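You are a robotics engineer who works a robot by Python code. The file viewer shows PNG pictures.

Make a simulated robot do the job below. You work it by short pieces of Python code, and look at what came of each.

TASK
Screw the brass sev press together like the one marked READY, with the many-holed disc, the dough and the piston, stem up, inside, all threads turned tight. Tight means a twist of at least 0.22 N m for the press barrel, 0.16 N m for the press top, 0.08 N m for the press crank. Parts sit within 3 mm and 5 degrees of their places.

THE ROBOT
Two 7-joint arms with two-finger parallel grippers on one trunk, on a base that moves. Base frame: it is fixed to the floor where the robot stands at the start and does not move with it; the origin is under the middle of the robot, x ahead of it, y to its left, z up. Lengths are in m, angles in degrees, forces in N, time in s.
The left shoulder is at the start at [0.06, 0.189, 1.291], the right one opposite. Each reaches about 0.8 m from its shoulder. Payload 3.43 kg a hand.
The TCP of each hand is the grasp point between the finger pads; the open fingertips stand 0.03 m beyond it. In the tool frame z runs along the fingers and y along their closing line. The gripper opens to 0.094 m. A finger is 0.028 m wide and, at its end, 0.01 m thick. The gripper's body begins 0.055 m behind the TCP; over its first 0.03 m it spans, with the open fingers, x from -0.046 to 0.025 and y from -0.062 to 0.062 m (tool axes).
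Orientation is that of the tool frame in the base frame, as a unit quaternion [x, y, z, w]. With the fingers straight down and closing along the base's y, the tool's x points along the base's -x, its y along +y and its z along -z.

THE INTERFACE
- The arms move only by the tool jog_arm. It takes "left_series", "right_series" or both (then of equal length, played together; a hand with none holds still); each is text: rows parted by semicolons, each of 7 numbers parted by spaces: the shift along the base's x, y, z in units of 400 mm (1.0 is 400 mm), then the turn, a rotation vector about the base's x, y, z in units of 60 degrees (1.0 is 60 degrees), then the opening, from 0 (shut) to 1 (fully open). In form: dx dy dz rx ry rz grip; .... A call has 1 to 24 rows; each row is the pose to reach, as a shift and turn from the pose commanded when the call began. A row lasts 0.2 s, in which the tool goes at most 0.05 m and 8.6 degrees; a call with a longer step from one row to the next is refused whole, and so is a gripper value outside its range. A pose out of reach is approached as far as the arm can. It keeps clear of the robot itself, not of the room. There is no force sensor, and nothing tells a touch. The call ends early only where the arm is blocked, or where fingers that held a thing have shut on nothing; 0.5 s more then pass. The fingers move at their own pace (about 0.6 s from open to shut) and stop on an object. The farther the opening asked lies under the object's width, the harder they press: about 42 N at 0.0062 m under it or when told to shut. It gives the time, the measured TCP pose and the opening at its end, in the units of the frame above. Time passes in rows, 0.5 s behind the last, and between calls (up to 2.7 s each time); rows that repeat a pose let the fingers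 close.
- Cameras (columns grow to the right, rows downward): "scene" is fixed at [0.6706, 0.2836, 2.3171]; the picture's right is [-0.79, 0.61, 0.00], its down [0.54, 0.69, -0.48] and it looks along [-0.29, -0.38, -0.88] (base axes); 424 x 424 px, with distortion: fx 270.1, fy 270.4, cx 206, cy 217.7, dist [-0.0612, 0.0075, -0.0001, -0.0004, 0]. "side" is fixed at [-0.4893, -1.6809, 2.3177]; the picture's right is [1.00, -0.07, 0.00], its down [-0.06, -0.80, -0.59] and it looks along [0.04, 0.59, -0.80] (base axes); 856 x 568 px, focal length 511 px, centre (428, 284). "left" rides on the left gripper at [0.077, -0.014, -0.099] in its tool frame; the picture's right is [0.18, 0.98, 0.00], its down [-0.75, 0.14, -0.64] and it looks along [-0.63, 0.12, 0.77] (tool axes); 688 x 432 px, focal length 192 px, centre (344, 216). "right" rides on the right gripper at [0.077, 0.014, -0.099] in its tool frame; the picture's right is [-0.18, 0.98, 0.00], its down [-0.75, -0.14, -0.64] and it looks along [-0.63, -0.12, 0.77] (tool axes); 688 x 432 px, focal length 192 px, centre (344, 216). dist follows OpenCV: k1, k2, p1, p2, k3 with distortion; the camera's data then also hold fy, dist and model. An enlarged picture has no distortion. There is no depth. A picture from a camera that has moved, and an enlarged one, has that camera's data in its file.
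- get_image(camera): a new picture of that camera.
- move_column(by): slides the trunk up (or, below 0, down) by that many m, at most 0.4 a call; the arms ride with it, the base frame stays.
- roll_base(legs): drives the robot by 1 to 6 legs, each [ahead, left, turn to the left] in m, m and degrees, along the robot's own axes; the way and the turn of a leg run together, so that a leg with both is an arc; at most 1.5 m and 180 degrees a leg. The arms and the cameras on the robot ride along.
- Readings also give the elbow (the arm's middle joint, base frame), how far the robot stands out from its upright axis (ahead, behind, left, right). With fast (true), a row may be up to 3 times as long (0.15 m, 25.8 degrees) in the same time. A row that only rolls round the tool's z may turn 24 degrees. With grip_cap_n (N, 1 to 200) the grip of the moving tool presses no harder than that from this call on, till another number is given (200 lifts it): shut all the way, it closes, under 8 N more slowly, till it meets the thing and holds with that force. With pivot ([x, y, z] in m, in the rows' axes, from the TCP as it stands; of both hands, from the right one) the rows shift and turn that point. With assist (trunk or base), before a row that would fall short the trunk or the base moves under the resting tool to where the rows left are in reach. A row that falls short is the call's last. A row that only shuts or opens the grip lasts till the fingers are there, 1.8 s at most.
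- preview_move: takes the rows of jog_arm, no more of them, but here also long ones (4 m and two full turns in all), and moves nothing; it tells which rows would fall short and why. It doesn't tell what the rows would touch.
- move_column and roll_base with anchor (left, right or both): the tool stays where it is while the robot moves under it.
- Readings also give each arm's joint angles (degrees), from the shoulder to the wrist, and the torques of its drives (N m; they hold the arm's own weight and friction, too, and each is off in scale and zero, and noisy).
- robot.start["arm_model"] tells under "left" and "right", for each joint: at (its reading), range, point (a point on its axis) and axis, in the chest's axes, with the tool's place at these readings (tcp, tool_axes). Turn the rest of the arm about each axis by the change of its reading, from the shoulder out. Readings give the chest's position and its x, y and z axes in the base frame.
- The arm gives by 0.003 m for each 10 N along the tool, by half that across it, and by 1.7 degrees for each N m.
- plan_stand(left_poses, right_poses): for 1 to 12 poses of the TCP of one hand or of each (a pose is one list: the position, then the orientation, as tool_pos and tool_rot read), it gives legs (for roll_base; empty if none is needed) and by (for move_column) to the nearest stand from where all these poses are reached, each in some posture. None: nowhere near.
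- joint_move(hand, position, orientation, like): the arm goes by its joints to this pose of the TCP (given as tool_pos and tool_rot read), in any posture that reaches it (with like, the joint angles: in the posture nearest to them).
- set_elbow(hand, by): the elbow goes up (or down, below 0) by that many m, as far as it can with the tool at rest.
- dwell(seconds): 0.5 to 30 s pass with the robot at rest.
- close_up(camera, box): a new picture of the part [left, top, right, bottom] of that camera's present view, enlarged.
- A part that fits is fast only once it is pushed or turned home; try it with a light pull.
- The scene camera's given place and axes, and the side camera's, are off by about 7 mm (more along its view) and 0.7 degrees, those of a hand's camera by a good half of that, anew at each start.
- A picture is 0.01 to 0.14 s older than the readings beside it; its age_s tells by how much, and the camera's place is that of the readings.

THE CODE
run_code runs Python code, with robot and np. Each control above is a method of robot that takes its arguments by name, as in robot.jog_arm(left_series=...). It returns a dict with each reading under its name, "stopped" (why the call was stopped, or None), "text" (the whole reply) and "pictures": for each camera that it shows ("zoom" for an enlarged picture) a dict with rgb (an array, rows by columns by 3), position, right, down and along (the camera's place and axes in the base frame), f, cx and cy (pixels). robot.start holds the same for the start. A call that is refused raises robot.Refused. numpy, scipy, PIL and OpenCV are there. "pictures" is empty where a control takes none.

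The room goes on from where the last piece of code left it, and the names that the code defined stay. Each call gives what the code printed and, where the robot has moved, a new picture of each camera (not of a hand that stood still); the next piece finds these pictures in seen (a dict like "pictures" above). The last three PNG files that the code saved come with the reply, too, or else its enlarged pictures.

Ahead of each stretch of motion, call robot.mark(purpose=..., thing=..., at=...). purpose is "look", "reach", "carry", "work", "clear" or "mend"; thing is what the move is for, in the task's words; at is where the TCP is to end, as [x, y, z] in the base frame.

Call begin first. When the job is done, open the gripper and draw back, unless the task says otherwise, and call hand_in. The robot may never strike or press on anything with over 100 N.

Request:
begin()

```text
The code runs in /workdir/runs/start0.
time: 0.0
left_tool_pos: [0.3558, 0.3897, 1.144]
left_tool_rot: [0.001, 1.0, 0.0, -0.002]
left_width: 0.0939
left_joint angles: [34.2, 17.0, 20.4, 106.6, 0.0, 36.0, -34.3]
left_joint torques: [-0.36, -10.45, -7.21, -4.09, -0.04, 0.04, 0.0]
left_elbow: [0.1998, 0.2865, 1.547]
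right_tool_pos: [0.3142, -0.1548, 1.167]
right_tool_rot: [0.0, 1.0, 0.0, -0.001]
right_width: 0.0941
right_joint angles: [-7.5, 1.8, 16.7, 131.2, 0.0, 30.3, 7.6]
right_joint torques: [0.24, -6.52, -6.27, -3.19, 0.01, 0.05, 0.02]
right_elbow: [0.1452, -0.1772, 1.5902]
trunk travel left (down, up): [-0.863, 0.127]
robot x, y, heading: [0.0021, -0.002, 0.1]
stands out: [0.411, 0.23, 0.453, 0.262]
chest position: [0.0011, 0.0002, 1.2903]
chest axes: [[1.0, 0.0, -0.001], [0.0, 1.0, -0.0006], [0.001, 0.0006, 1.0]]
at 0 s; pictures: scene, right, left, side
```

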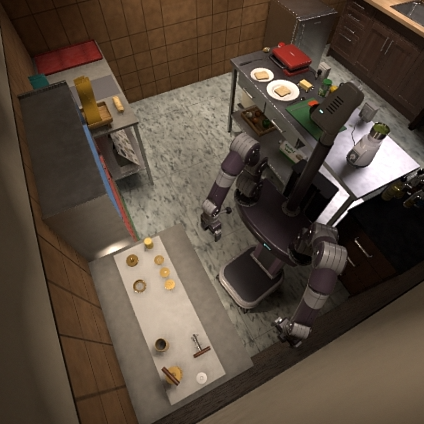

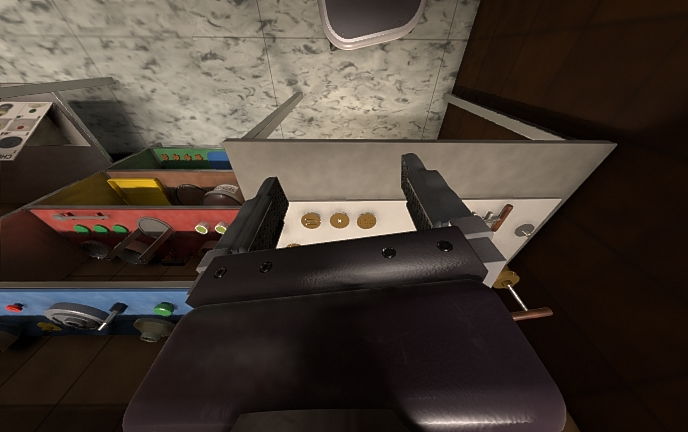

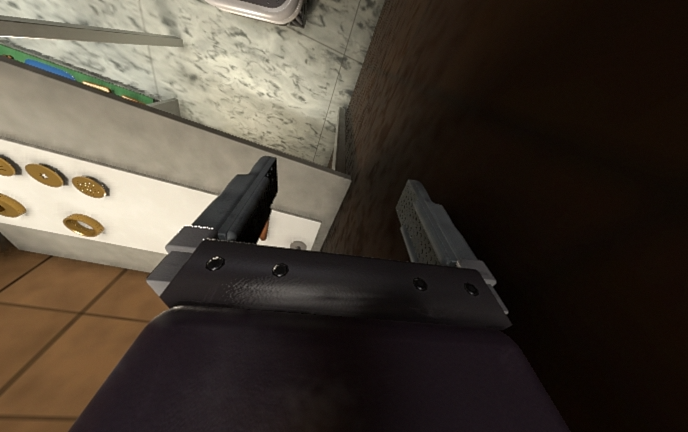

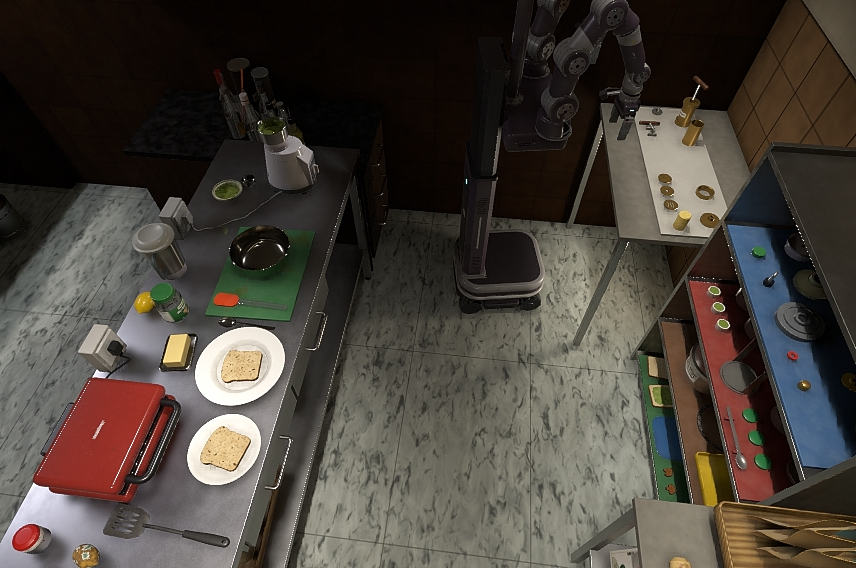

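```python
from PIL import Image
import json
print(robot.start.keys())
print(robot.start['arm_model'])
for k,v in robot.start['pictures'].items():
    print(k,{a:b for a,b in v.items() if a!='rgb'})
def cu(cam,box,name=None):
    r=robot.close_up(camera=cam,box=box)
    p=r['pictures']['zoom']
    if name: Image.fromarray(p['rgb']).save(name)
    return p
z1=cu('scene',[95,225,245,415],'a.png')
z2=cu('side',[620,65,740,155],'b.png')
z3=cu('side',[635,155,735,245],'c.png')
print({a:b for a,b in z1.items() if a!='rgb'}, z1['rgb'].shape)
```

```text
dict_keys(['stopped', 'text', 'time', 'left_tool_pos', 'left_tool_rot', 'left_width', 'left_joint angles', 'left_joint torques', 'left_elbow', 'right_tool_pos', 'right_tool_rot', 'right_width', 'right_joint angles', 'right_joint torques', 'right_elbow', 'trunk travel left (down, up)', 'robot x, y, heading', 'stands out', 'chest position', 'chest axes', 'pictures', 'arm_model'])
{'left': {'at': [34.25, 16.97, 20.45, 106.6, 0.0, 35.97, -34.25], 'range': [[-129.0, 129.0], [-18.0, 155.0], [-26.0, 95.0], [2.0, 147.0], [-164.0, 164.0], [-115.0, 55.0], [-172.0, 172.0]], 'point': [[0.0588, 0.1881, -0.0994], [0.0587, 0.188, 0.0006], [0.0969, 0.214, 0.1525], [0.1993, 0.2837, 0.2577], [0.2646, 0.3281, 0.2081], [0.354, 0.389, 0.0594], [0.3541, 0.3891, -0.0106]], 'axis': [[-0.001, -0.0006, 1.0], [-0.5628, 0.8266, 0.0], [-0.5628, 0.8266, 0.0], [-0.5628, 0.8266, 0.0], [-0.4864, -0.3312, 0.8085], [-0.5628, 0.8266, 0.0], [-0.0011, -0.0008, 1.0]], 'slides': [False, False, False, False, False, False, False], 'tcp': [0.3542, 0.3892, -0.1456], 'tool_axes': [[-1.0, 0.0001, -0.0011], [0.0001, 1.0, 0.0008], [0.0011, 0.0008, -1.0]]}, 'right': {'at': [-7.55, 1.85, 16.69, 131.16, 0.0, 30.3, 7.55], 'range': [[-129.0, 129.0], [-18.0, 155.0], [-26.0, 95.0],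 [2.0, 147.0], [-164.0, 164.0], [-115.0, 55.0], [-172.0, 172.0]], 'point': [[0.0588, -0.1896, -0.0997], [0.0587, -0.1897, 0.0003], [0.0636, -0.1891, 0.159], [0.1461, -0.1782, 0.2986], [0.2191, -0.1685, 0.2415], [0.3113, -0.1562, 0.0828], [0.3114, -0.1562, 0.0128]], 'axis': [[0.001, 0.0006, -1.0], [-0.1314, 0.9913, 0.0005], [-0.1314, 0.9913, 0.0005], [-0.1314, 0.9913, 0.0005], [0.5011, 0.0668, -0.8628], [-0.1314, 0.9913, 0.0005], [0.001, 0.0007, -1.0]], 'slides': [False, False, False, False, False, False, False], 'tcp': [0.3115, -0.1561, -0.1222], 'tool_axes': [[-1.0, 0.0, -0.001], [0.0, 1.0, 0.0007], [0.001, 0.0007, -1.0]]}}
scene {'position': array([0.6706, 0.2836, 2.3171]), 'right': array([-0.7896,  0.6136,  0.    ]), 'down': array([ 0.5387,  0.6932, -0.4788]), 'along': array([-0.2938, -0.3781, -0.8779]), 'f': 270.1, 'cx': 206.0, 'cy': 217.7, 'fy': 270.4, 'dist': array([-0.0612,  0.0075, -0.0001, -0.0004,  0.    ]), 'model': 'radial', 'age_s': 0.045}
right {'position': array([ 0.2368, -0.1397,  1.2675]), 'right': array([ 0.1848,  0.9828, -0.0024]), 'down': array([ 0.7546, -0.1404,  0.6411]), 'along': array([ 0.6297, -0.1203, -0.7675]), 'f': 191.6, 'cx': 344.0, 'cy': 216.0, 'age_s': 0.025}
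left {'position': array([0.2796, 0.3754, 1.2414]), 'right': array([-1.841e-01,  9.829e-01,  5.000e-04]), 'down': array([0.7543, 0.141 , 0.6413]), 'along': array([ 0.6302,  0.1185, -0.7673]), 'f': 191.6, 'cx': 344.0, 'cy': 216.0, 'age_s': 0.035}
side {'position': array([-0.4893, -1.6809,  2.3177]), 'right': array([ 0.9976, -0.0686,  0.    ]), 'down': array([-0.0552, -0.8025, -0.5941]), 'along': array([ 0.0408,  0.5927, -0.8044]), 'f': 510.8, 'cx': 428.0, 'cy': 284.0, 'age_s': 0.09}
{'position': array([0.6706, 0.2836, 2.3171]), 'right': array([-0.7896,  0.6136,  0.    ]), 'down': array([ 0.5387,  0.6932, -0.4788]), 'along': array([-0.2938, -0.3781, -0.8779]), 'f': 577.0, 'cx': 292.4, 'cy': -15.6, 'age_s': 0.045} (424, 424, 3)
at 0 s; pictures: a.png, b.png, c.png
```

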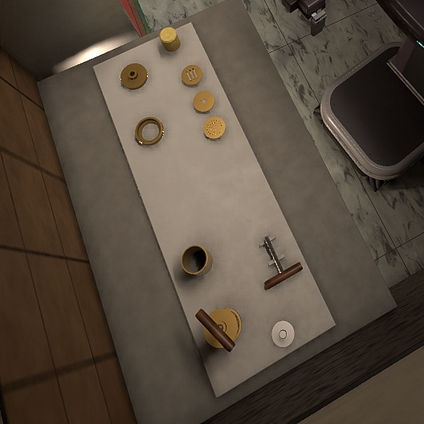

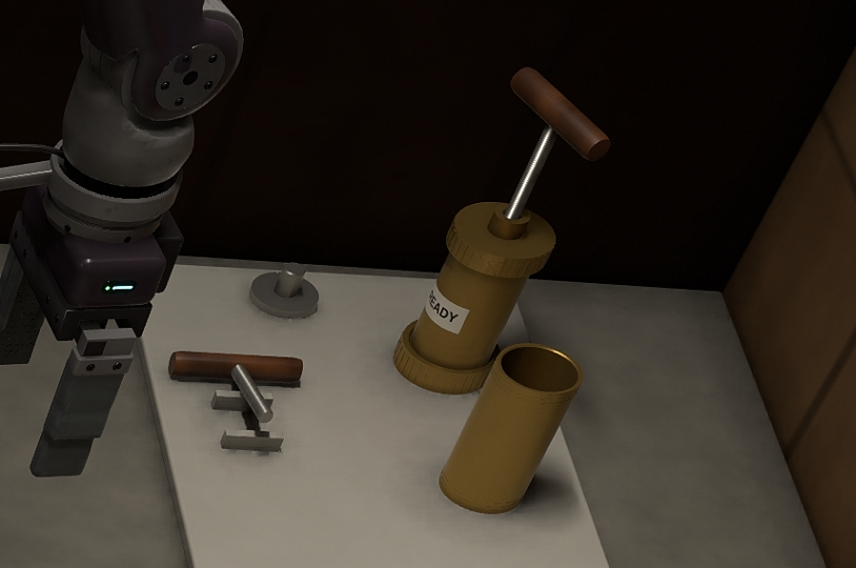

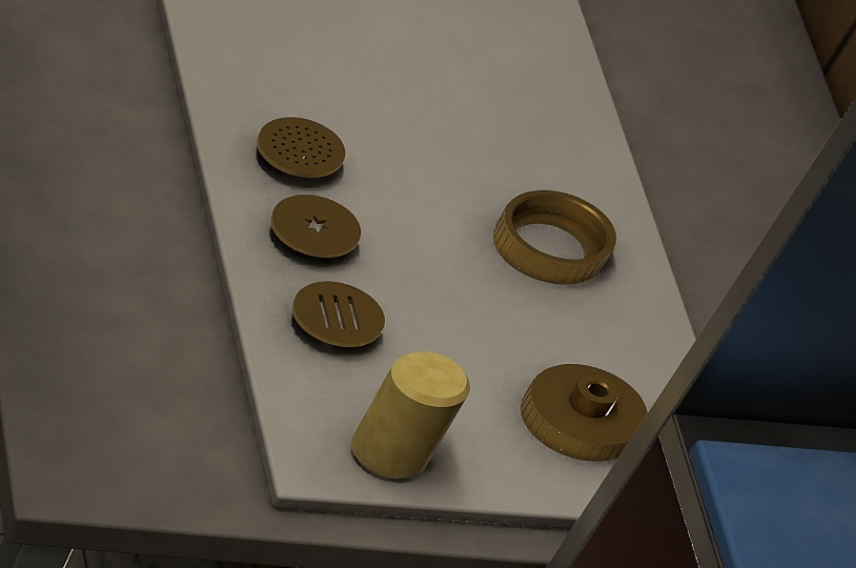

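```python
za=cu('scene',[120,232,185,297],'a.png')
zb=cu('scene',[150,325,220,395],'b.png')
zc=cu('side',[632,100,680,142],'c.png')
for n in 'ab':
    im=Image.open(n+'.png'); im.resize((im.width*2,im.height*2),Image.LANCZOS).save(n+'.png')
```

```text
at 0 s; pictures: c.png, a.png, b.png
```

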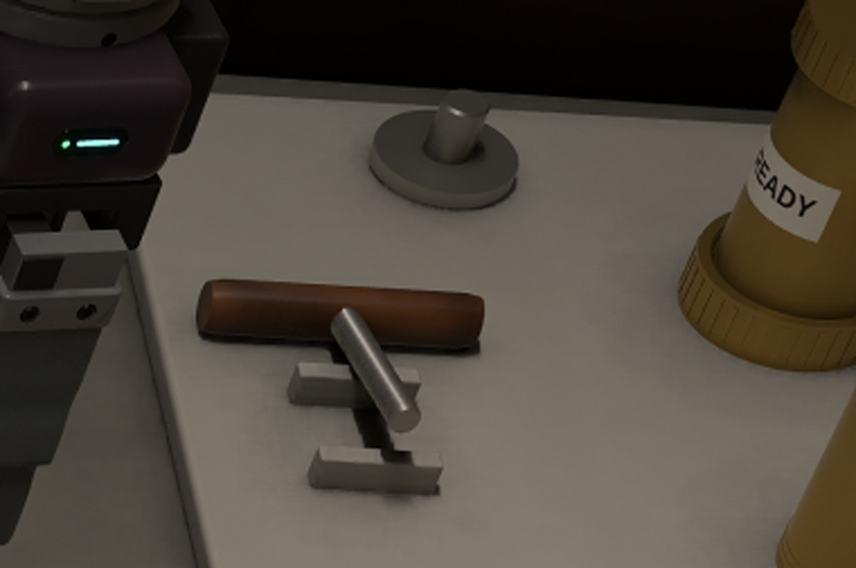

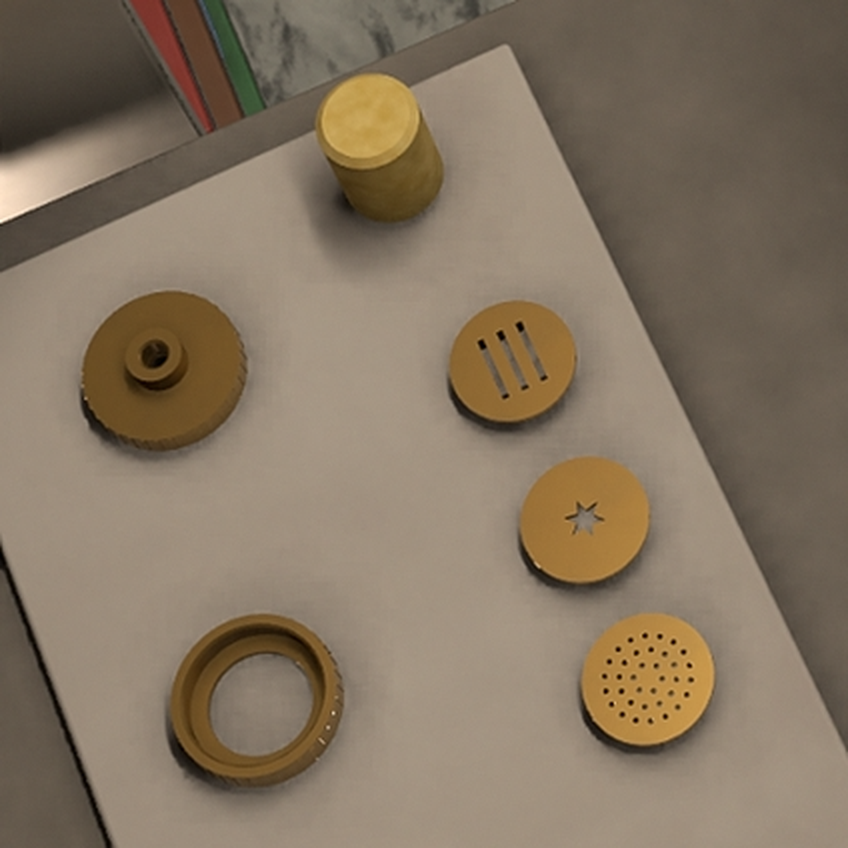

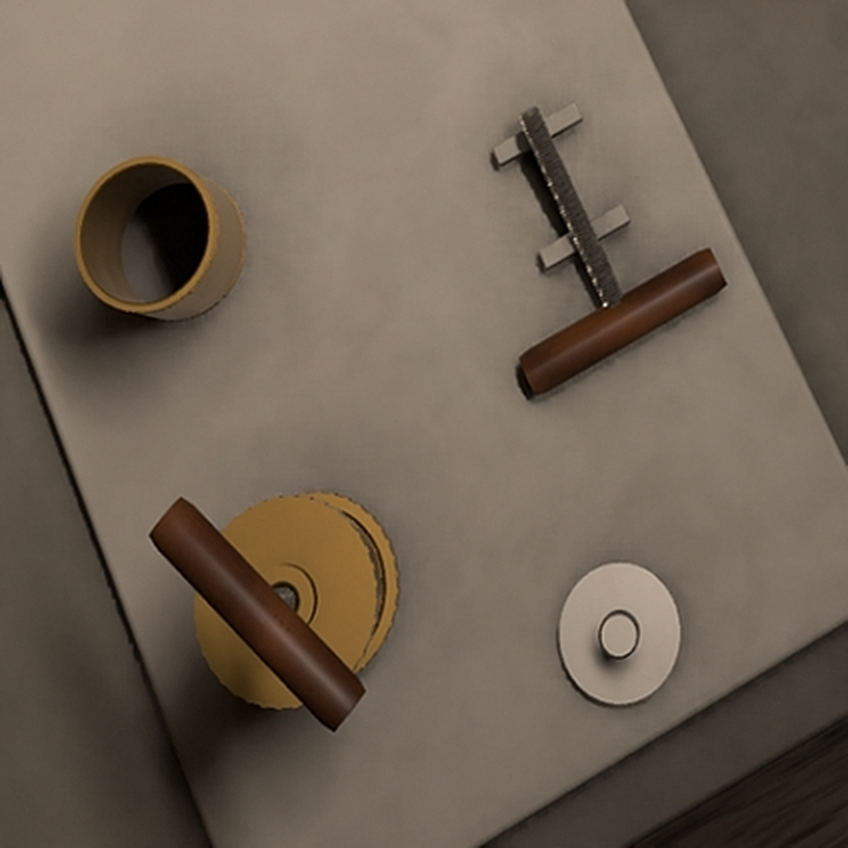

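```python
import cv2
from scipy.spatial.transform import Rotation as R
from scipy.optimize import least_squares
np.set_printoptions(precision=4,suppress=True)
def ray(p,u,v):
    x=(u-p['cx'])/p['f']; y=(v-p['cy'])/p.get('fy',p['f'])
    if 'dist' in p and p['dist'] is not None:
        q=cv2.undistortPoints(np.array([[[x,y]]],float),np.eye(3),np.array(p['dist'],float))[0,0]; x,y=q
    d=np.array(p['along'])+x*np.array(p['right'])+y*np.array(p['down'])
    return np.array(p['position'],float),d/np.linalg.norm(d)
def proj(p,X):
    X=np.atleast_2d(X)-p['position']
    z=X@p['along']; x=X@p['right']/z; y=X@p['down']/z
    if 'dist' in p and p['dist'] is not None:
        k1,k2,p1,p2,k3=p['dist']; r2=x*x+y*y; s=1+k1*r2+k2*r2*r2+k3*r2**3
        x,y=x*s+2*p1*x*y+p2*(r2+2*x*x), y*s+p1*(r2+2*y*y)+2*p2*x*y
    return np.stack([p['cx']+p['f']*x,p['cy']+p.get('fy',p['f'])*y],1)
def tri(*obs):
    A=np.zeros((3,3));b=np.zeros(3);rs=[]
    for p,u,v in obs:
        o,d=ray(p,u,v);M=np.eye(3)-np.outer(d,d);A+=M;b+=M@o;rs.append((o,M))
    X=np.linalg.solve(A,b)
    return X,[round(float(np.linalg.norm(M@(X-o))),4) for o,M in rs]
def onz(p,u,v,z):
    o,d=ray(p,u,v);return o+d*(z-o[2])/d[2]
pts={
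'holes':((za,648/2,678/2),(z3,301,146)),
'star':((za,585/2,519/2),(z3,316,225)),
'slots':((za,513/2,360/2),(z3,339,313)),
'dough_top':((za,367/2,116/2),(z3,430,375)),
'topboss':((za,153/2,354/2),(z3,597,388)),
'ringtop':((za,256/2,698/2),(z3,559,226)),
'barreltop':((zb,148/2,236/2),(z2,541,367)),
'pistonstem':((zb,619/2,635/2),(zc,465,102)),
'rodend':((zb,529/2,112/2),(zc,404,418)),
'handleL':((zb,718/2,268/2),(zc,203,308)),
'handleR':((zb,526/2,378/2),(zc,481,320)),
'rodroot':((zb,610/2,303/2),(zc,346,322)),
'matcorner':((za,508/2,45/2),(z3,275,499)),
'readyhandle1':((zb,167/2,516/2),(z2,598,149)),
'readyhandle2':((zb,351/2,711/2),(z2,521,77)),
}
for k,o in pts.items(): print(k,*tri(*o))
zd=cu('right',[280,195,390,264],'a.png')
ze=cu('left',[0,140,130,250],'b.png')
zf=cu('right',[455,185,575,335],'c.png')
```

```text
holes [ 0.5974 -0.1378  0.8738] [0.0048, 0.0048]
star [ 0.5808 -0.2112  0.8737] [0.0054, 0.0054]
slots [ 0.5667 -0.2902  0.874 ] [0.0062, 0.0062]
dough_top [ 0.5601 -0.4     0.9315] [0.0061, 0.0061]
topboss [ 0.6886 -0.3809  0.8911] [0.0056, 0.0056]
ringtop [ 0.731  -0.2294  0.8796] [0.0054, 0.0054]
barreltop [0.7922 0.0967 0.9623] [0.0035, 0.0035]
pistonstem [0.728  0.322  0.8876] [0.0013, 0.0013]
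rodend [0.6439 0.1469 0.8927] [0.0027, 0.0027]
handleL [0.616  0.2424 0.8675] [0.0022, 0.0022]
handleR [0.705  0.2255 0.8705] [0.0028, 0.0028]
rodroot [0.6594 0.2255 0.8716] [0.0014, 0.0014]
matcorner [ 0.4839 -0.4267  0.8579] [0.0066, 0.0066]
readyhandle1 [0.8254 0.1906 1.0652] [0.0018, 0.0018]
readyhandle2 [0.8072 0.2785 1.0649] [0.0012, 0.0012]
at 0 s; pictures: a.png, b.png, c.png
```

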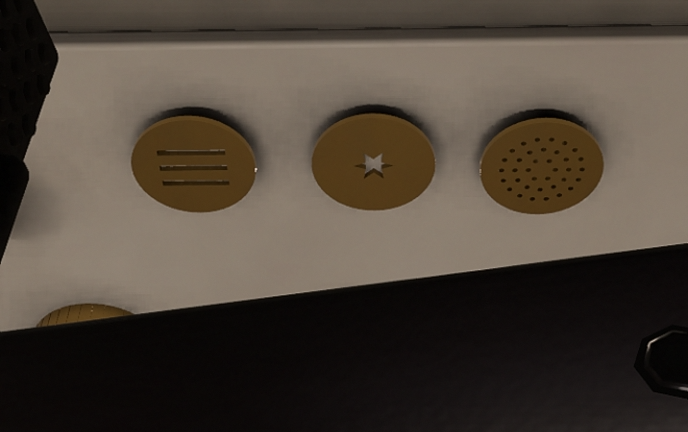

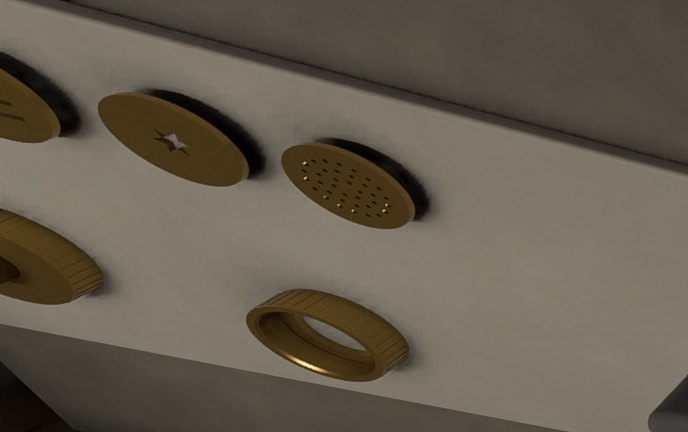

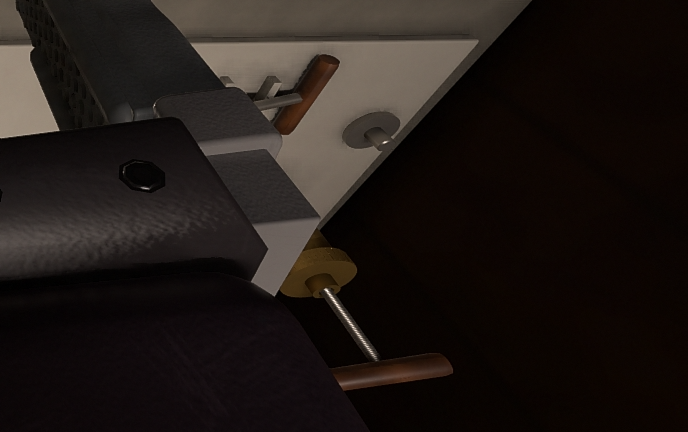

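```python
def save(p,name,g=1.0,s=1):
    a=p['rgb'] if isinstance(p,dict) else p
    a=(255*(a/255.)**g).astype(np.uint8)
    im=Image.fromarray(a)
    if s!=1: im=im.resize((int(im.width*s),int(im.height*s)),Image.LANCZOS)
    im.save(name)
zg=cu('side',[560,55,700,148]);save(zg,'a.png',0.5)
zh=cu('scene',[182,188,242,248]);save(zh,'b.png',0.5,2)
zi=cu('scene',[262,298,322,358]);save(zi,'c.png',0.5,2)
```

```text
at 0 s; pictures: a.png, b.png, c.png
```

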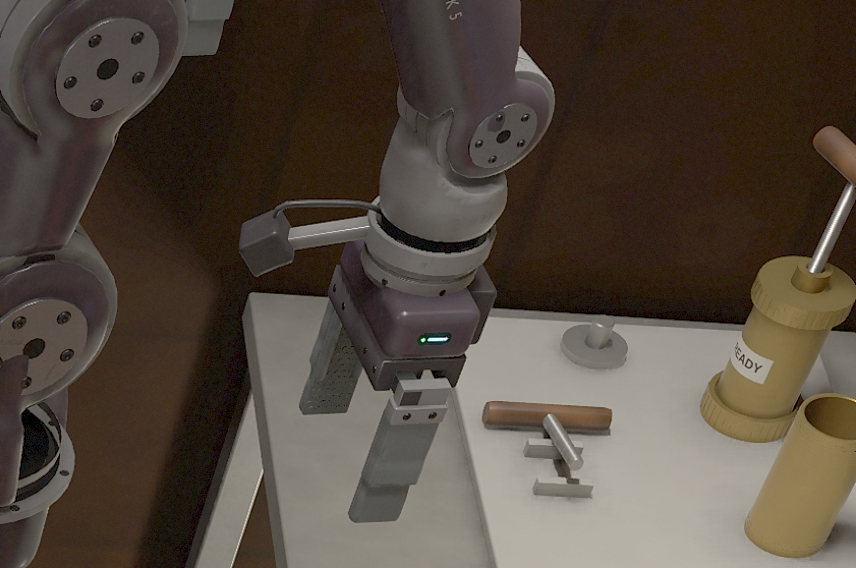

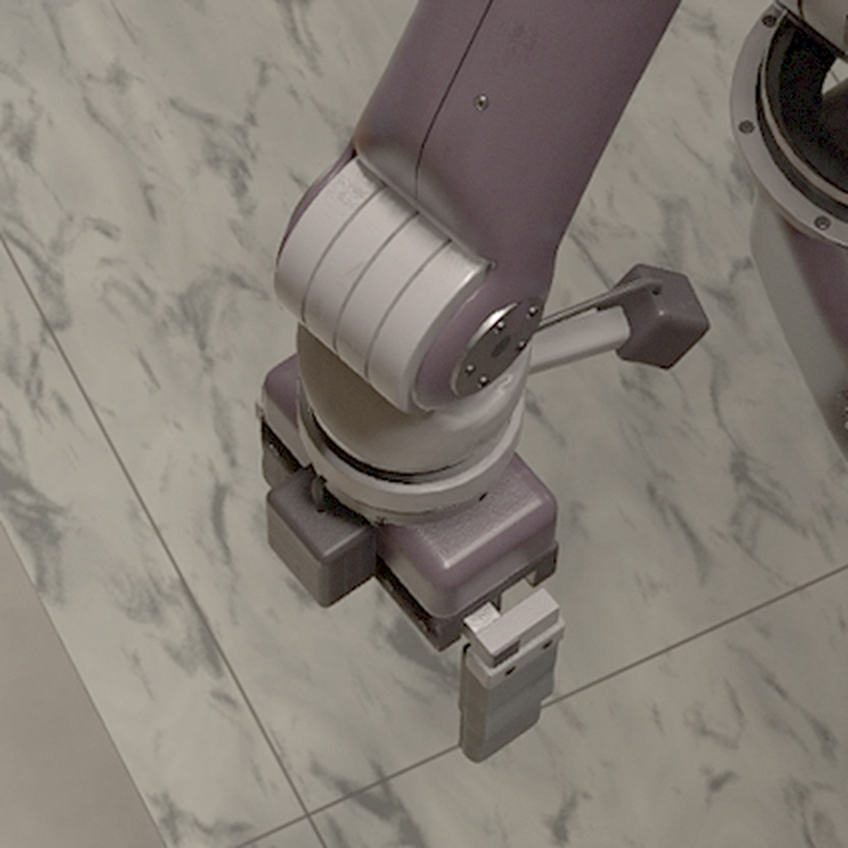

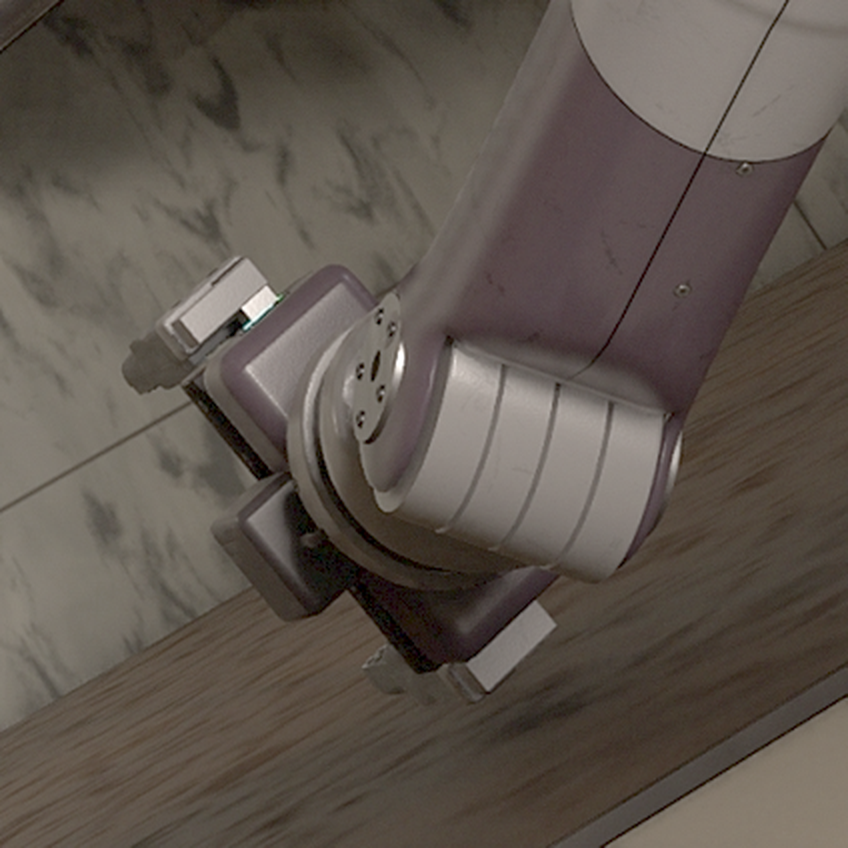

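```python
S0=robot.start['pictures']
CORR={c:np.zeros(6) for c in ['scene','side','left','right']}
def corr(p,cam,c=None):
    c=CORR[cam] if c is None else c
    M=np.stack([p['right'],p['down'],p['along']],1)
    U,_,Vt=np.linalg.svd(M);M=U@Vt
    q=dict(p);q['position']=np.array(p['position'])+M@c[:3]
    M2=M@R.from_rotvec(c[3:]).as_matrix()
    q['right'],q['down'],q['along']=M2[:,0],M2[:,1],M2[:,2]
    return q
OBS={
'holes':[('scene',za,648/2,678/2),('side',z3,301,146),('right',zd,542,167),('left',ze,347,187)],
'star':[('scene',za,585/2,519/2),('side',z3,316,225),('right',zd,373.5,163),('left',ze,172,141)],
'slots':[('scene',za,513/2,360/2),('side',z3,339,313),('right',zd,193.5,165)],
'dough_top':[('scene',za,367/2,116/2),('side',z3,430,375)],
'topboss':[('scene',za,153/2,354/2),('side',z3,597,388)],
'ringtop':[('scene',za,254/2,697/2),('side',z3,559,226),('left',ze,319,343)],
'barreltop':[('scene',zb,148/2,236/2),('side',z2,541,367)],
'pistonstem':[('scene',zb,619/2,635/2),('side',zc,465,102),('right',zf,385,144)],
'rodend':[('scene',zb,529/2,112/2),('side',zc,404,418)],
'handleL':[('scene',zb,718/2,268/2),('side',zc,203,308),('right',zf,330,60)],
'matcorner':[('scene',za,508/2,45/2),('side',z3,275,499)],
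'matcorner2':[('scene',z1,335.5,325.5),('right',zf,478,39)],
'readyhandle1':[('scene',zb,167/2,516/2),('side',z2,598,149)],
'readyhandle2':[('scene',zb,351/2,711/2),('side',z2,521,77),('right',zf,448,364)],
'fingerscrew1':[('scene',zh,508/2,671/2),('side',zg,406,416)],
'fingerscrew2':[('scene',zh,541/2,647/2),('side',zg,433,415)],
}
def ba(OBS,fixed={}):
    names=list(OBS); cams=list(CORR)
    X0=np.array([tri(*[(corr(p,c),u,v) for c,p,u,v in OBS[n]])[0] for n in names])
    def res(x):
        C={c:x[6*i:6*i+6] for i,c in enumerate(cams)};X=x[24:].reshape(-1,3);r=[]
        for c in cams:
            s=1 if c in('scene','side') else 0.55
            r+=list(C[c][:3]/(np.array([.004,.004,.007])*s))+list(C[c][3:]/(np.radians(.45)*s))
        for n,Xn in zip(names,X):
            for c,p,u,v in OBS[n]:
                r+=list((proj(corr(p,c,C[c]),Xn)[0]-[u,v])/(0.7 if c=='scene' else 1.2))
        return np.array(r)
    s=least_squares(res,np.r_[np.zeros(24),X0.ravel()],x_scale=1e-3)
    return {c:s.x[6*i:6*i+6] for i,c in enumerate(cams)},dict(zip(names,s.x[24:].reshape(-1,3))),s
C,P,s=ba(OBS)
for c in C: print(c,C[c][:3]*1000,np.degrees(C[c][3:]))
for n in P: print(n,P[n])
print(s.fun[24:].round(1))
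CORR.update(C)
sc=corr(S0['scene'],'scene');sd=corr(S0['side'],'side')
zt=P['matcorner'][2]-0.006
for uv in [(38,81),(238,-3),(398,308),(136,424)]: print('table',onz(corr(z1,'scene'),*uv,zt))
for uv in [(600,103),(618,237),(726,108)]: print('table side',onz(sd,*uv,zt))
for uv in [(390,210),(450,215),(560,226),(600,229)]: print('wall floor',onz(sd,*uv,0))
for uv in [(577,343),(570,224)]: print('leg',onz(sd,*uv,0))
for uv in [(545,275),(540,292),(530,235)]: print('base',onz(sd,*uv,0.25))
```

```text
scene [-43.2326   7.6564  69.4931] [-0.0111 -0.0879 -5.8166]
side [-30.9612 -16.2623 -14.7696] [-1.3624  0.9921 -2.9093]
left [ 1.3944 -0.3803 -5.1347] [ 0.0531  0.7272 -0.6744]
right [ 4.3109  1.5804 -3.962 ] [-1.167   2.0313 -1.1011]
holes [ 0.5996 -0.1226  0.8853]
star [ 0.5875 -0.195   0.8841]
slots [ 0.5797 -0.2723  0.8801]
dough_top [ 0.5841 -0.3735  0.9325]
topboss [ 0.7073 -0.3457  0.8963]
ringtop [ 0.7336 -0.2011  0.8938]
barreltop [0.7661 0.1089 0.9898]
pistonstem [0.688  0.3126 0.9179]
rodend [0.6194 0.1452 0.9157]
handleL [0.5852 0.2324 0.8934]
matcorner [ 0.5101 -0.4069  0.8559]
matcorner2 [0.5899 0.359  0.8935]
readyhandle1 [0.7911 0.1968 1.0953]
readyhandle2 [0.7678 0.2763 1.0906]
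fingerscrew1 [ 0.3283 -0.1297  1.1637]
fingerscrew2 [ 0.3246 -0.1305  1.1757]
[  1.8   5.6   3.2   0.7  -1.5  -0.4  -2.9  -2.4   2.9  -0.8   3.3   0.7
  -0.3   0.9   0.9  -0.8   2.2  -3.2   2.9   3.2   3.8   0.5   6.3   0.6
   7.1   2.7  -5.8  -0.7  -6.8  -2.2  -6.1  -3.9  -9.8  -2.5   2.5   3.7
  -3.2  -0.2  -4.5  -1.9  -4.3  -0.2  -2.5  -1.2   1.1  -0.8   4.    0.1
   2.5   1.3   3.4   0.4   3.2  -1.9  -5.6  -6.6   7.    0.5   7.4   3.
  -1.9  -0.1   0.7  -0.8   2.2   0.1   3.4   1.5   3.9   1.    3.4   8.1
   0.9   5.9   1.7  -0.    2.3   1.3 -13.4   0.4 -19.  -10.9]
table [ 0.9099 -0.4674  0.8499]
table [ 0.3692 -0.4131  0.8499]
table [0.4532 0.4108 0.8499]
table [1.0048 0.2895 0.8499]
table side [0.4621 0.436  0.8499]
table side [ 0.3337 -0.4138  0.8499]
table side [1.0872 0.4111 0.8499]
wall floor [-0.5709  0.525   0.    ]
wall floor [-0.1996  0.4842  0.    ]
wall floor [0.477  0.3945 0.    ]
wall floor [0.7236 0.3702 0.    ]
leg [ 0.414 -0.421  0.   ]
leg [0.5431 0.411  0.    ]
base [ 0.2294 -0.1599  0.25  ]
base [ 0.186  -0.2649  0.25  ]
base [0.1928 0.1084 0.25  ]
at 0 s; pictures: none, as the robot has not moved
```

```python
for c in CORR: CORR[c]=np.zeros(6)
OBS.pop('fingerscrew1');OBS.pop('fingerscrew2')
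C,P,s=ba(OBS)
for c in C: print(c,C[c][:3]*1000,np.degrees(C[c][3:]))
for n in P: print(n,P[n])
print(s.fun[24:].round(1))
CORR.update(C)
sc=corr(S0['scene'],'scene');sd=corr(S0['side'],'side')
zt=P['matcorner'][2]-0.006
for uv in [(38,81),(238,-3),(398,308),(136,424)]: print('table',onz(corr(z1,'scene'),*uv,zt))
for uv in [(600,103),(618,237),(726,108)]: print('table side',onz(sd,*uv,zt))
for uv in [(390,210),(450,215),(560,226),(600,229)]: print('wall floor',onz(sd,*uv,0))
for uv in [(577,343),(570,224)]: print('leg',onz(sd,*uv,0))
for uv in [(545,275),(540,292),(530,235)]: print('base',onz(sd,*uv,0.25))
lf=corr(S0['left'],'left');rt=corr(S0['right'],'right')
for uv in [(385,0),(352,90)]: print('wall L',onz(lf,*uv,0))
for uv in [(479,0),(437,138)]: print('wall R',onz(rt,*uv,0))
print('shelf top corner',tri((sc,66,81),(sd,856,300))[1])
zj=cu('side',[560,0,856,400]);save(zj,'a.png',0.6)
zk=cu('scene',[0,60,260,424]);save(zk,'b.png',0.6,2)
```

```text
scene [-1.0705 -0.241   0.0202] [ 0.0254 -0.4507 -0.4006]
side [-0.7545 -1.3875  0.3039] [-0.0906 -0.0443  0.2375]
left [ 0.5791 -2.1195  1.4502] [ 0.0771 -0.0178  0.3601]
right [-0.1849  2.0532 -0.5873] [-0.1549  0.2623 -0.0088]
holes [ 0.6014 -0.1424  0.8681]
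star [ 0.5852 -0.2161  0.8682]
slots [ 0.5713 -0.2952  0.8685]
dough_top [ 0.5654 -0.405   0.9262]
topboss [ 0.6946 -0.3854  0.8846]
ringtop [ 0.7368 -0.2337  0.8725]
barreltop [0.7963 0.094  0.9548]
pistonstem [0.731  0.3191 0.8798]
rodend [0.6471 0.1429 0.8862]
handleL [0.6187 0.2383 0.8614]
matcorner [ 0.489  -0.4323  0.853 ]
matcorner2 [0.6308 0.3766 0.8495]
readyhandle1 [0.8297 0.1885 1.0573]
readyhandle2 [0.8108 0.2766 1.0577]
[ 0.  -0.2 -0.2 -0.3 -0.3  0.3  0.3 -0.1 -0.4 -0.3 -0.3 -0.3  0.   0.2
  0.2 -0.2 -0.7 -0.2 -0.7 -0.1  0.2  0.1  0.2 -0.   0.2  0.1  0.7  0.
  0.7  0.2  0.2  0.7 -0.   0.4 -0.5  0.1 -1.   0.  -1.4 -0.4  0.3 -0.1
  0.4  1.   1.9  1.1  0.  -0.   0.   0.  -0.   0.   0.3 -0.5 -0.7 -1.4
  0.2 -0.   0.2  0.1 -0.1 -0.   0.  -0.   0.  -0.   0.1  0.   0.4  0.
  0.1 -0.8 -0.9 -0.1]
table [ 0.9053 -0.5374  0.847 ]
table [ 0.3382 -0.4212  0.847 ]
table [0.4989 0.435  0.847 ]
table [1.0667 0.2637 0.847 ]
table side [0.4892 0.4227 0.847 ]
table side [ 0.3248 -0.4296  0.847 ]
table side [1.0775 0.3376 0.847 ]
wall floor [-0.5727  0.6192  0.    ]
wall floor [-0.1995  0.5477  0.    ]
wall floor [0.4652 0.4046 0.    ]
wall floor [0.7032 0.362  0.    ]
leg [ 0.3688 -0.413   0.    ]
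leg [0.5304 0.4165 0.    ]
base [ 0.2105 -0.1477  0.25  ]
base [ 0.1638 -0.2507  0.25  ]
base [0.1859 0.1269 0.25  ]
wall L [0.0611 0.5226 0.    ]
wall L [0.4085 0.4491 0.    ]
wall R [0.1629 0.4855 0.    ]
wall R [0.75   0.3766 0.    ]
shelf top corner [0.0291, 0.0291]
at 0 s; pictures: a.png, b.png
```

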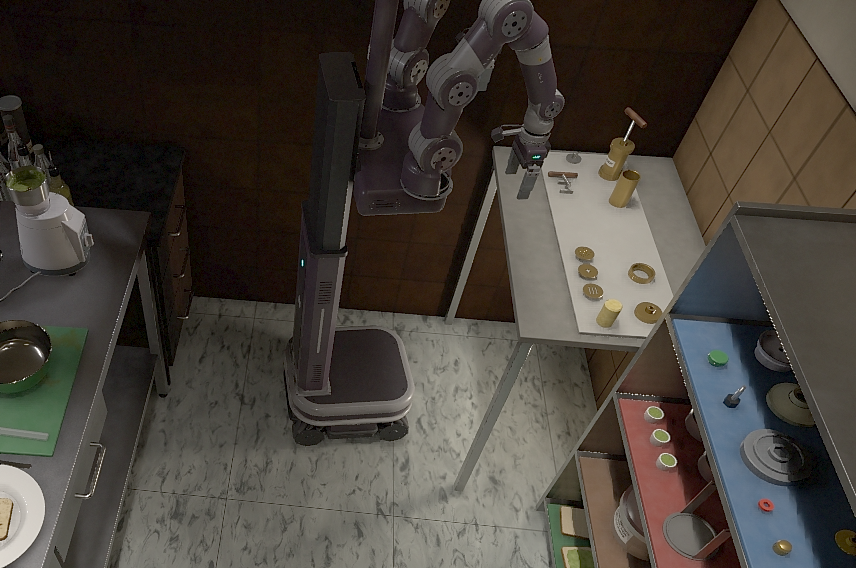

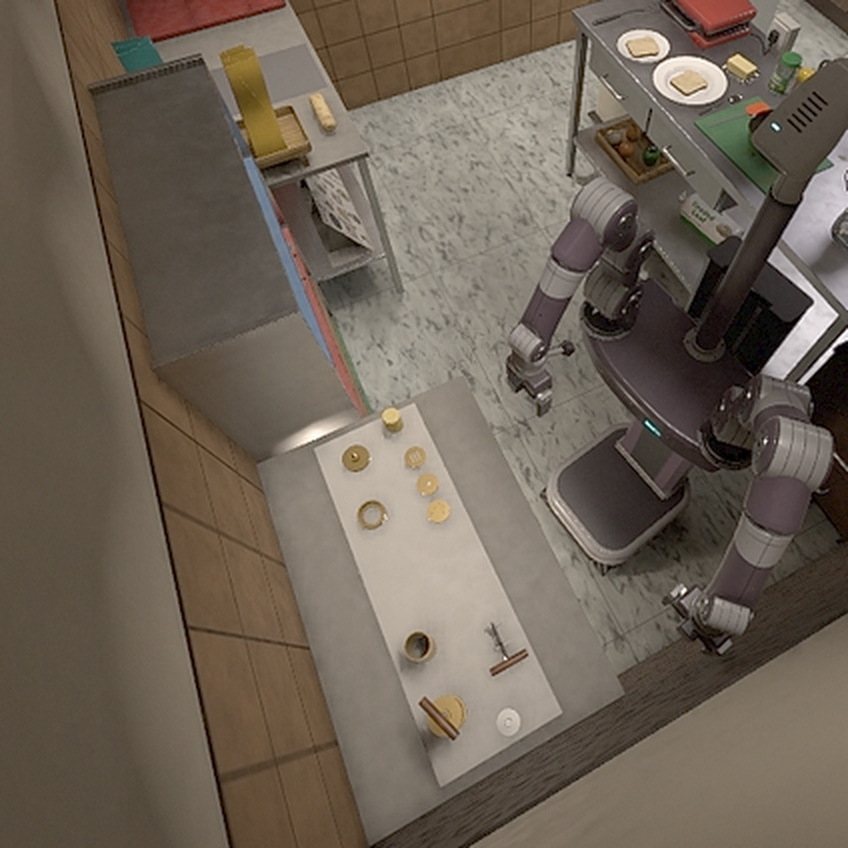

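```python
zl=cu('left',[280,90,420,270]);save(zl,'a.png',0.5,1.5)
zm=cu('right',[420,70,640,280]);save(zm,'b.png',0.5,1.5)
zn=cu('side',[590,40,750,146]);save(zn,'c.png',0.4,1.3)
```

```text
at 0 s; pictures: a.png, b.png, c.png
```

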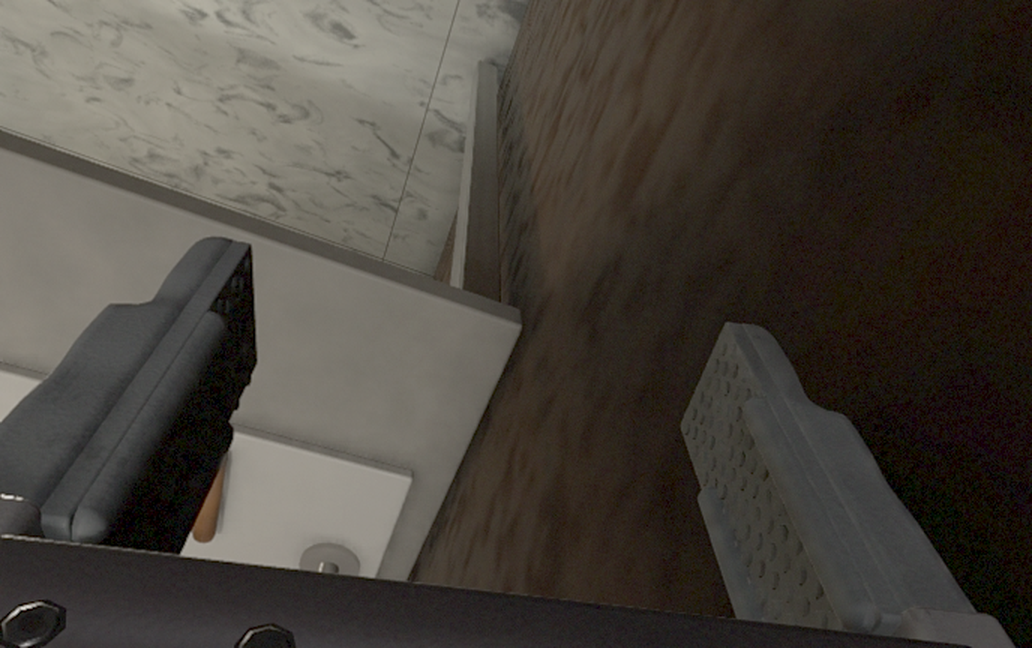

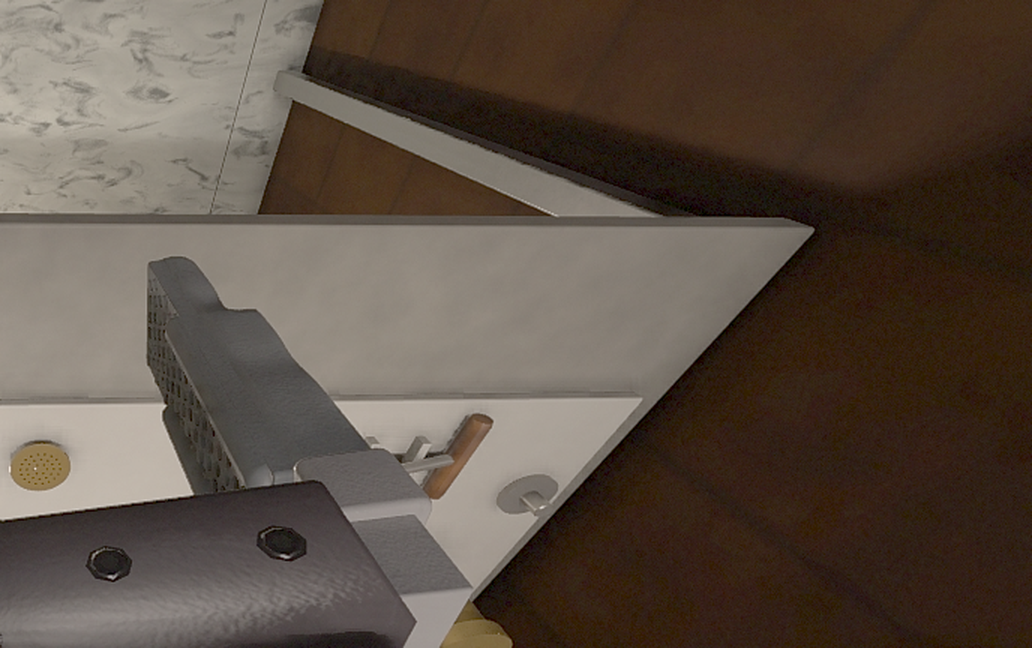

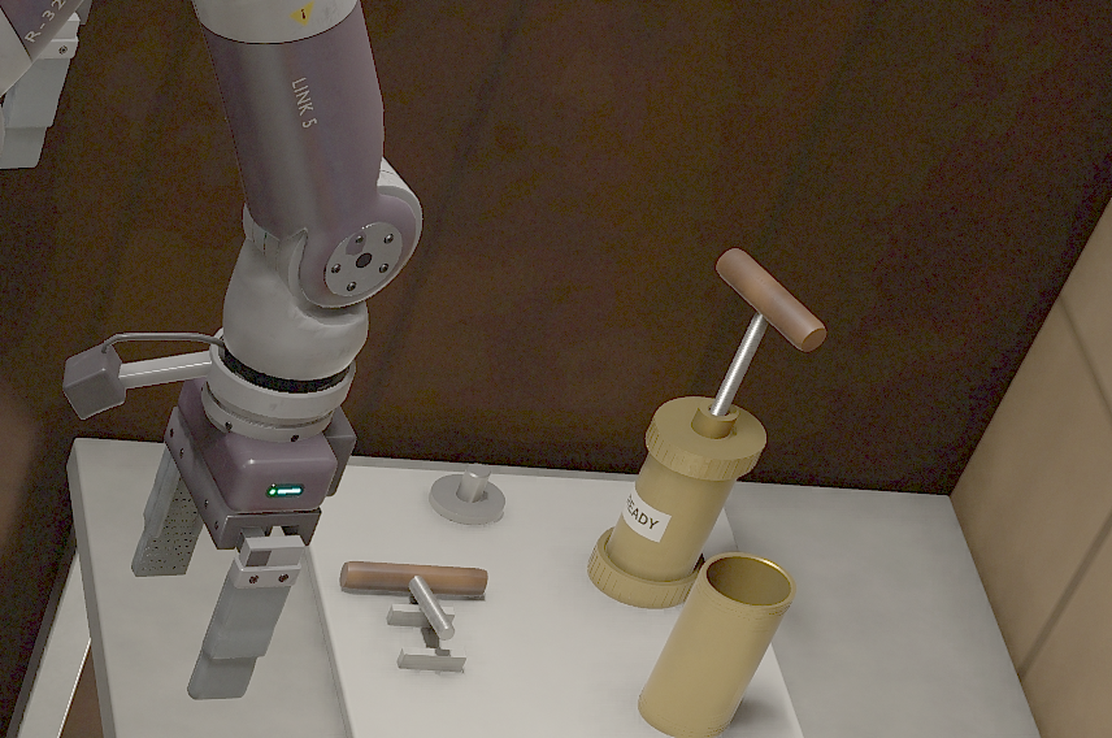

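```python
OBS['tablecorner']=[('left',zl,521/1.5,325/1.5),('right',zm,815/1.5,228/1.5),('side',zn,76/1.3,438/1.3)]
OBS['matcorner2'].append(('left',zl,411/1.5,478/1.5))
OBS['leg']=[('left',zl,478/1.5,61/1.5),('right',zm,279/1.5,70/1.5)]
C,P,s=ba(OBS);CORR.update(C)
for c in C: print(c,C[c][:3]*1000,np.degrees(C[c][3:]))
for n in P: print(n,P[n])
print(np.abs(s.fun[24:]).max())
d=P['matcorner2']-P['matcorner'];print('table yaw',np.degrees(np.arctan2(-d[0],d[1])))
print([onz(corr(zl,'left'),u/1.5,v/1.5,0) for u,v in [(528,0),(505,68),(436,270)]])
print([onz(corr(zm,'right'),u/1.5,v/1.5,0) for u,v in [(324,0),(258,213)]])
print(onz(corr(zn,'side'),949/1.3,495/1.3,P['tablecorner'][2]))
print('shelf top front corner',tri((corr(zk,'scene'),297/2,313/2),(corr(zj,'side'),737,203)))
print('shelf base',onz(corr(zj,'side'),540,508,0))
from scipy.ndimage import map_coordinates,gaussian_filter
def circ(c,r,a0=0,a1=360,n=90):
    a=np.radians(np.linspace(a0,a1,n));return np.array(c)+r*np.stack([np.cos(a),np.sin(a),0*a],1)
def overlay(p,curves,name,box=None,s=3,g=0.7):
    a=(255*(p['rgb']/255.)**g).astype(np.uint8)
    uvs=[proj(p,c) for c in curves]
    if box is None:
        al=np.vstack(uvs);box=[max(0,int(al[:,0].min())-15),max(0,int(al[:,1].min())-15),min(a.shape[1],int(al[:,0].max())+15),min(a.shape[0],int(al[:,1].max())+15)]
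    a=a[box[1]:box[3],box[0]:box[2]]
    if s is None: s=min(600/a.shape[0],600/a.shape[1])
    a=cv2.resize(a,None,fx=s,fy=s,interpolation=cv2.INTER_CUBIC)
    cols=[(255,0,0),(0,255,0),(0,200,255),(255,0,255),(255,255,0),(255,255,255)]
    for i,uv in enumerate(uvs):
        for u,v in uv:
            if abs(u)<1e4 and abs(v)<1e4: cv2.circle(a,(int((u-box[0])*s),int((v-box[1])*s)),1,cols[i%6],-1)
    if name: Image.fromarray(a).save(name)
    return a
def hcat(ims,name):
    h=max(i.shape[0] for i in ims)
    Image.fromarray(np.hstack([np.pad(i,((0,h-i.shape[0]),(0,4),(0,0))) for i in ims])).save(name)
zm_=0.852
def at(n,z): return [P[n][0],P[n][1],z]
cs=[circ(P['ringtop'],.036),circ(P['ringtop'],.030),circ(at('ringtop',zm_),.036),circ(at('ringtop',zm_+.004),.022)]
hcat([overlay(corr(za,'scene'),cs,None,s=None),overlay(corr(z3,'side'),cs,None,s=None),overlay(corr(ze,'left'),cs,None,s=None)],'a.png')
cs=[circ(P['holes'],.0275),circ(at('holes',zm_),.0275)]
hcat([overlay(corr(za,'scene'),cs,None,s=None),overlay(corr(z3,'side'),cs,None,s=None),overlay(corr(ze,'left'),cs,None,s=None,g=.45)],'b.png')
cs=[circ(P['barreltop'],.028),circ(P['barreltop'],.025),circ(at('barreltop',zm_),.028)]
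hcat([overlay(corr(zb,'scene'),cs,None,s=None),overlay(corr(z2,'side'),cs,None,s=None)],'c.png')
```

```text
scene [-0.417  -0.3007  0.1187] [ 0.0261 -0.4543 -0.4747]
side [-0.8564 -1.3089 -0.401 ] [-0.0933 -0.059   0.1808]
left [ 0.1717 -1.6796  2.4637] [ 0.1357 -0.0515  0.3819]
right [-0.0128  1.6623 -1.3099] [-0.1599  0.3285 -0.0205]
holes [ 0.6008 -0.1415  0.8686]
star [ 0.5846 -0.2151  0.8686]
slots [ 0.5708 -0.2943  0.8688]
dough_top [ 0.565  -0.4041  0.9265]
topboss [ 0.6942 -0.3843  0.8849]
ringtop [ 0.7361 -0.2327  0.8729]
barreltop [0.7953 0.095  0.9554]
pistonstem [0.7297 0.3199 0.8805]
rodend [0.646  0.1438 0.8867]
handleL [0.6175 0.2391 0.862 ]
matcorner [ 0.4886 -0.4315  0.8532]
matcorner2 [0.6297 0.3771 0.851 ]
readyhandle1 [0.8286 0.1895 1.0579]
readyhandle2 [0.8095 0.2775 1.0584]
tablecorner [0.4968 0.434  0.8399]
leg [ 0.5037  0.3948 -0.0207]
1.8227994515807686
table yaw -9.898949992533913
[array([0.407 , 0.4554, 0.    ]), array([0.5027, 0.4384, 0.    ]), array([0.8628, 0.3731, 0.    ])]
[array([0.4066, 0.4466, 0.    ]), array([0.7564, 0.3807, 0.    ])]
[1.0764 0.3254 0.8399]
shelf top front corner (array([ 0.6276, -0.5059,  1.3321]), [0.0012, 0.0012])
shelf base [ 0.6342 -0.5176  0.    ]
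at 0 s; pictures: a.png, b.png, c.png
```

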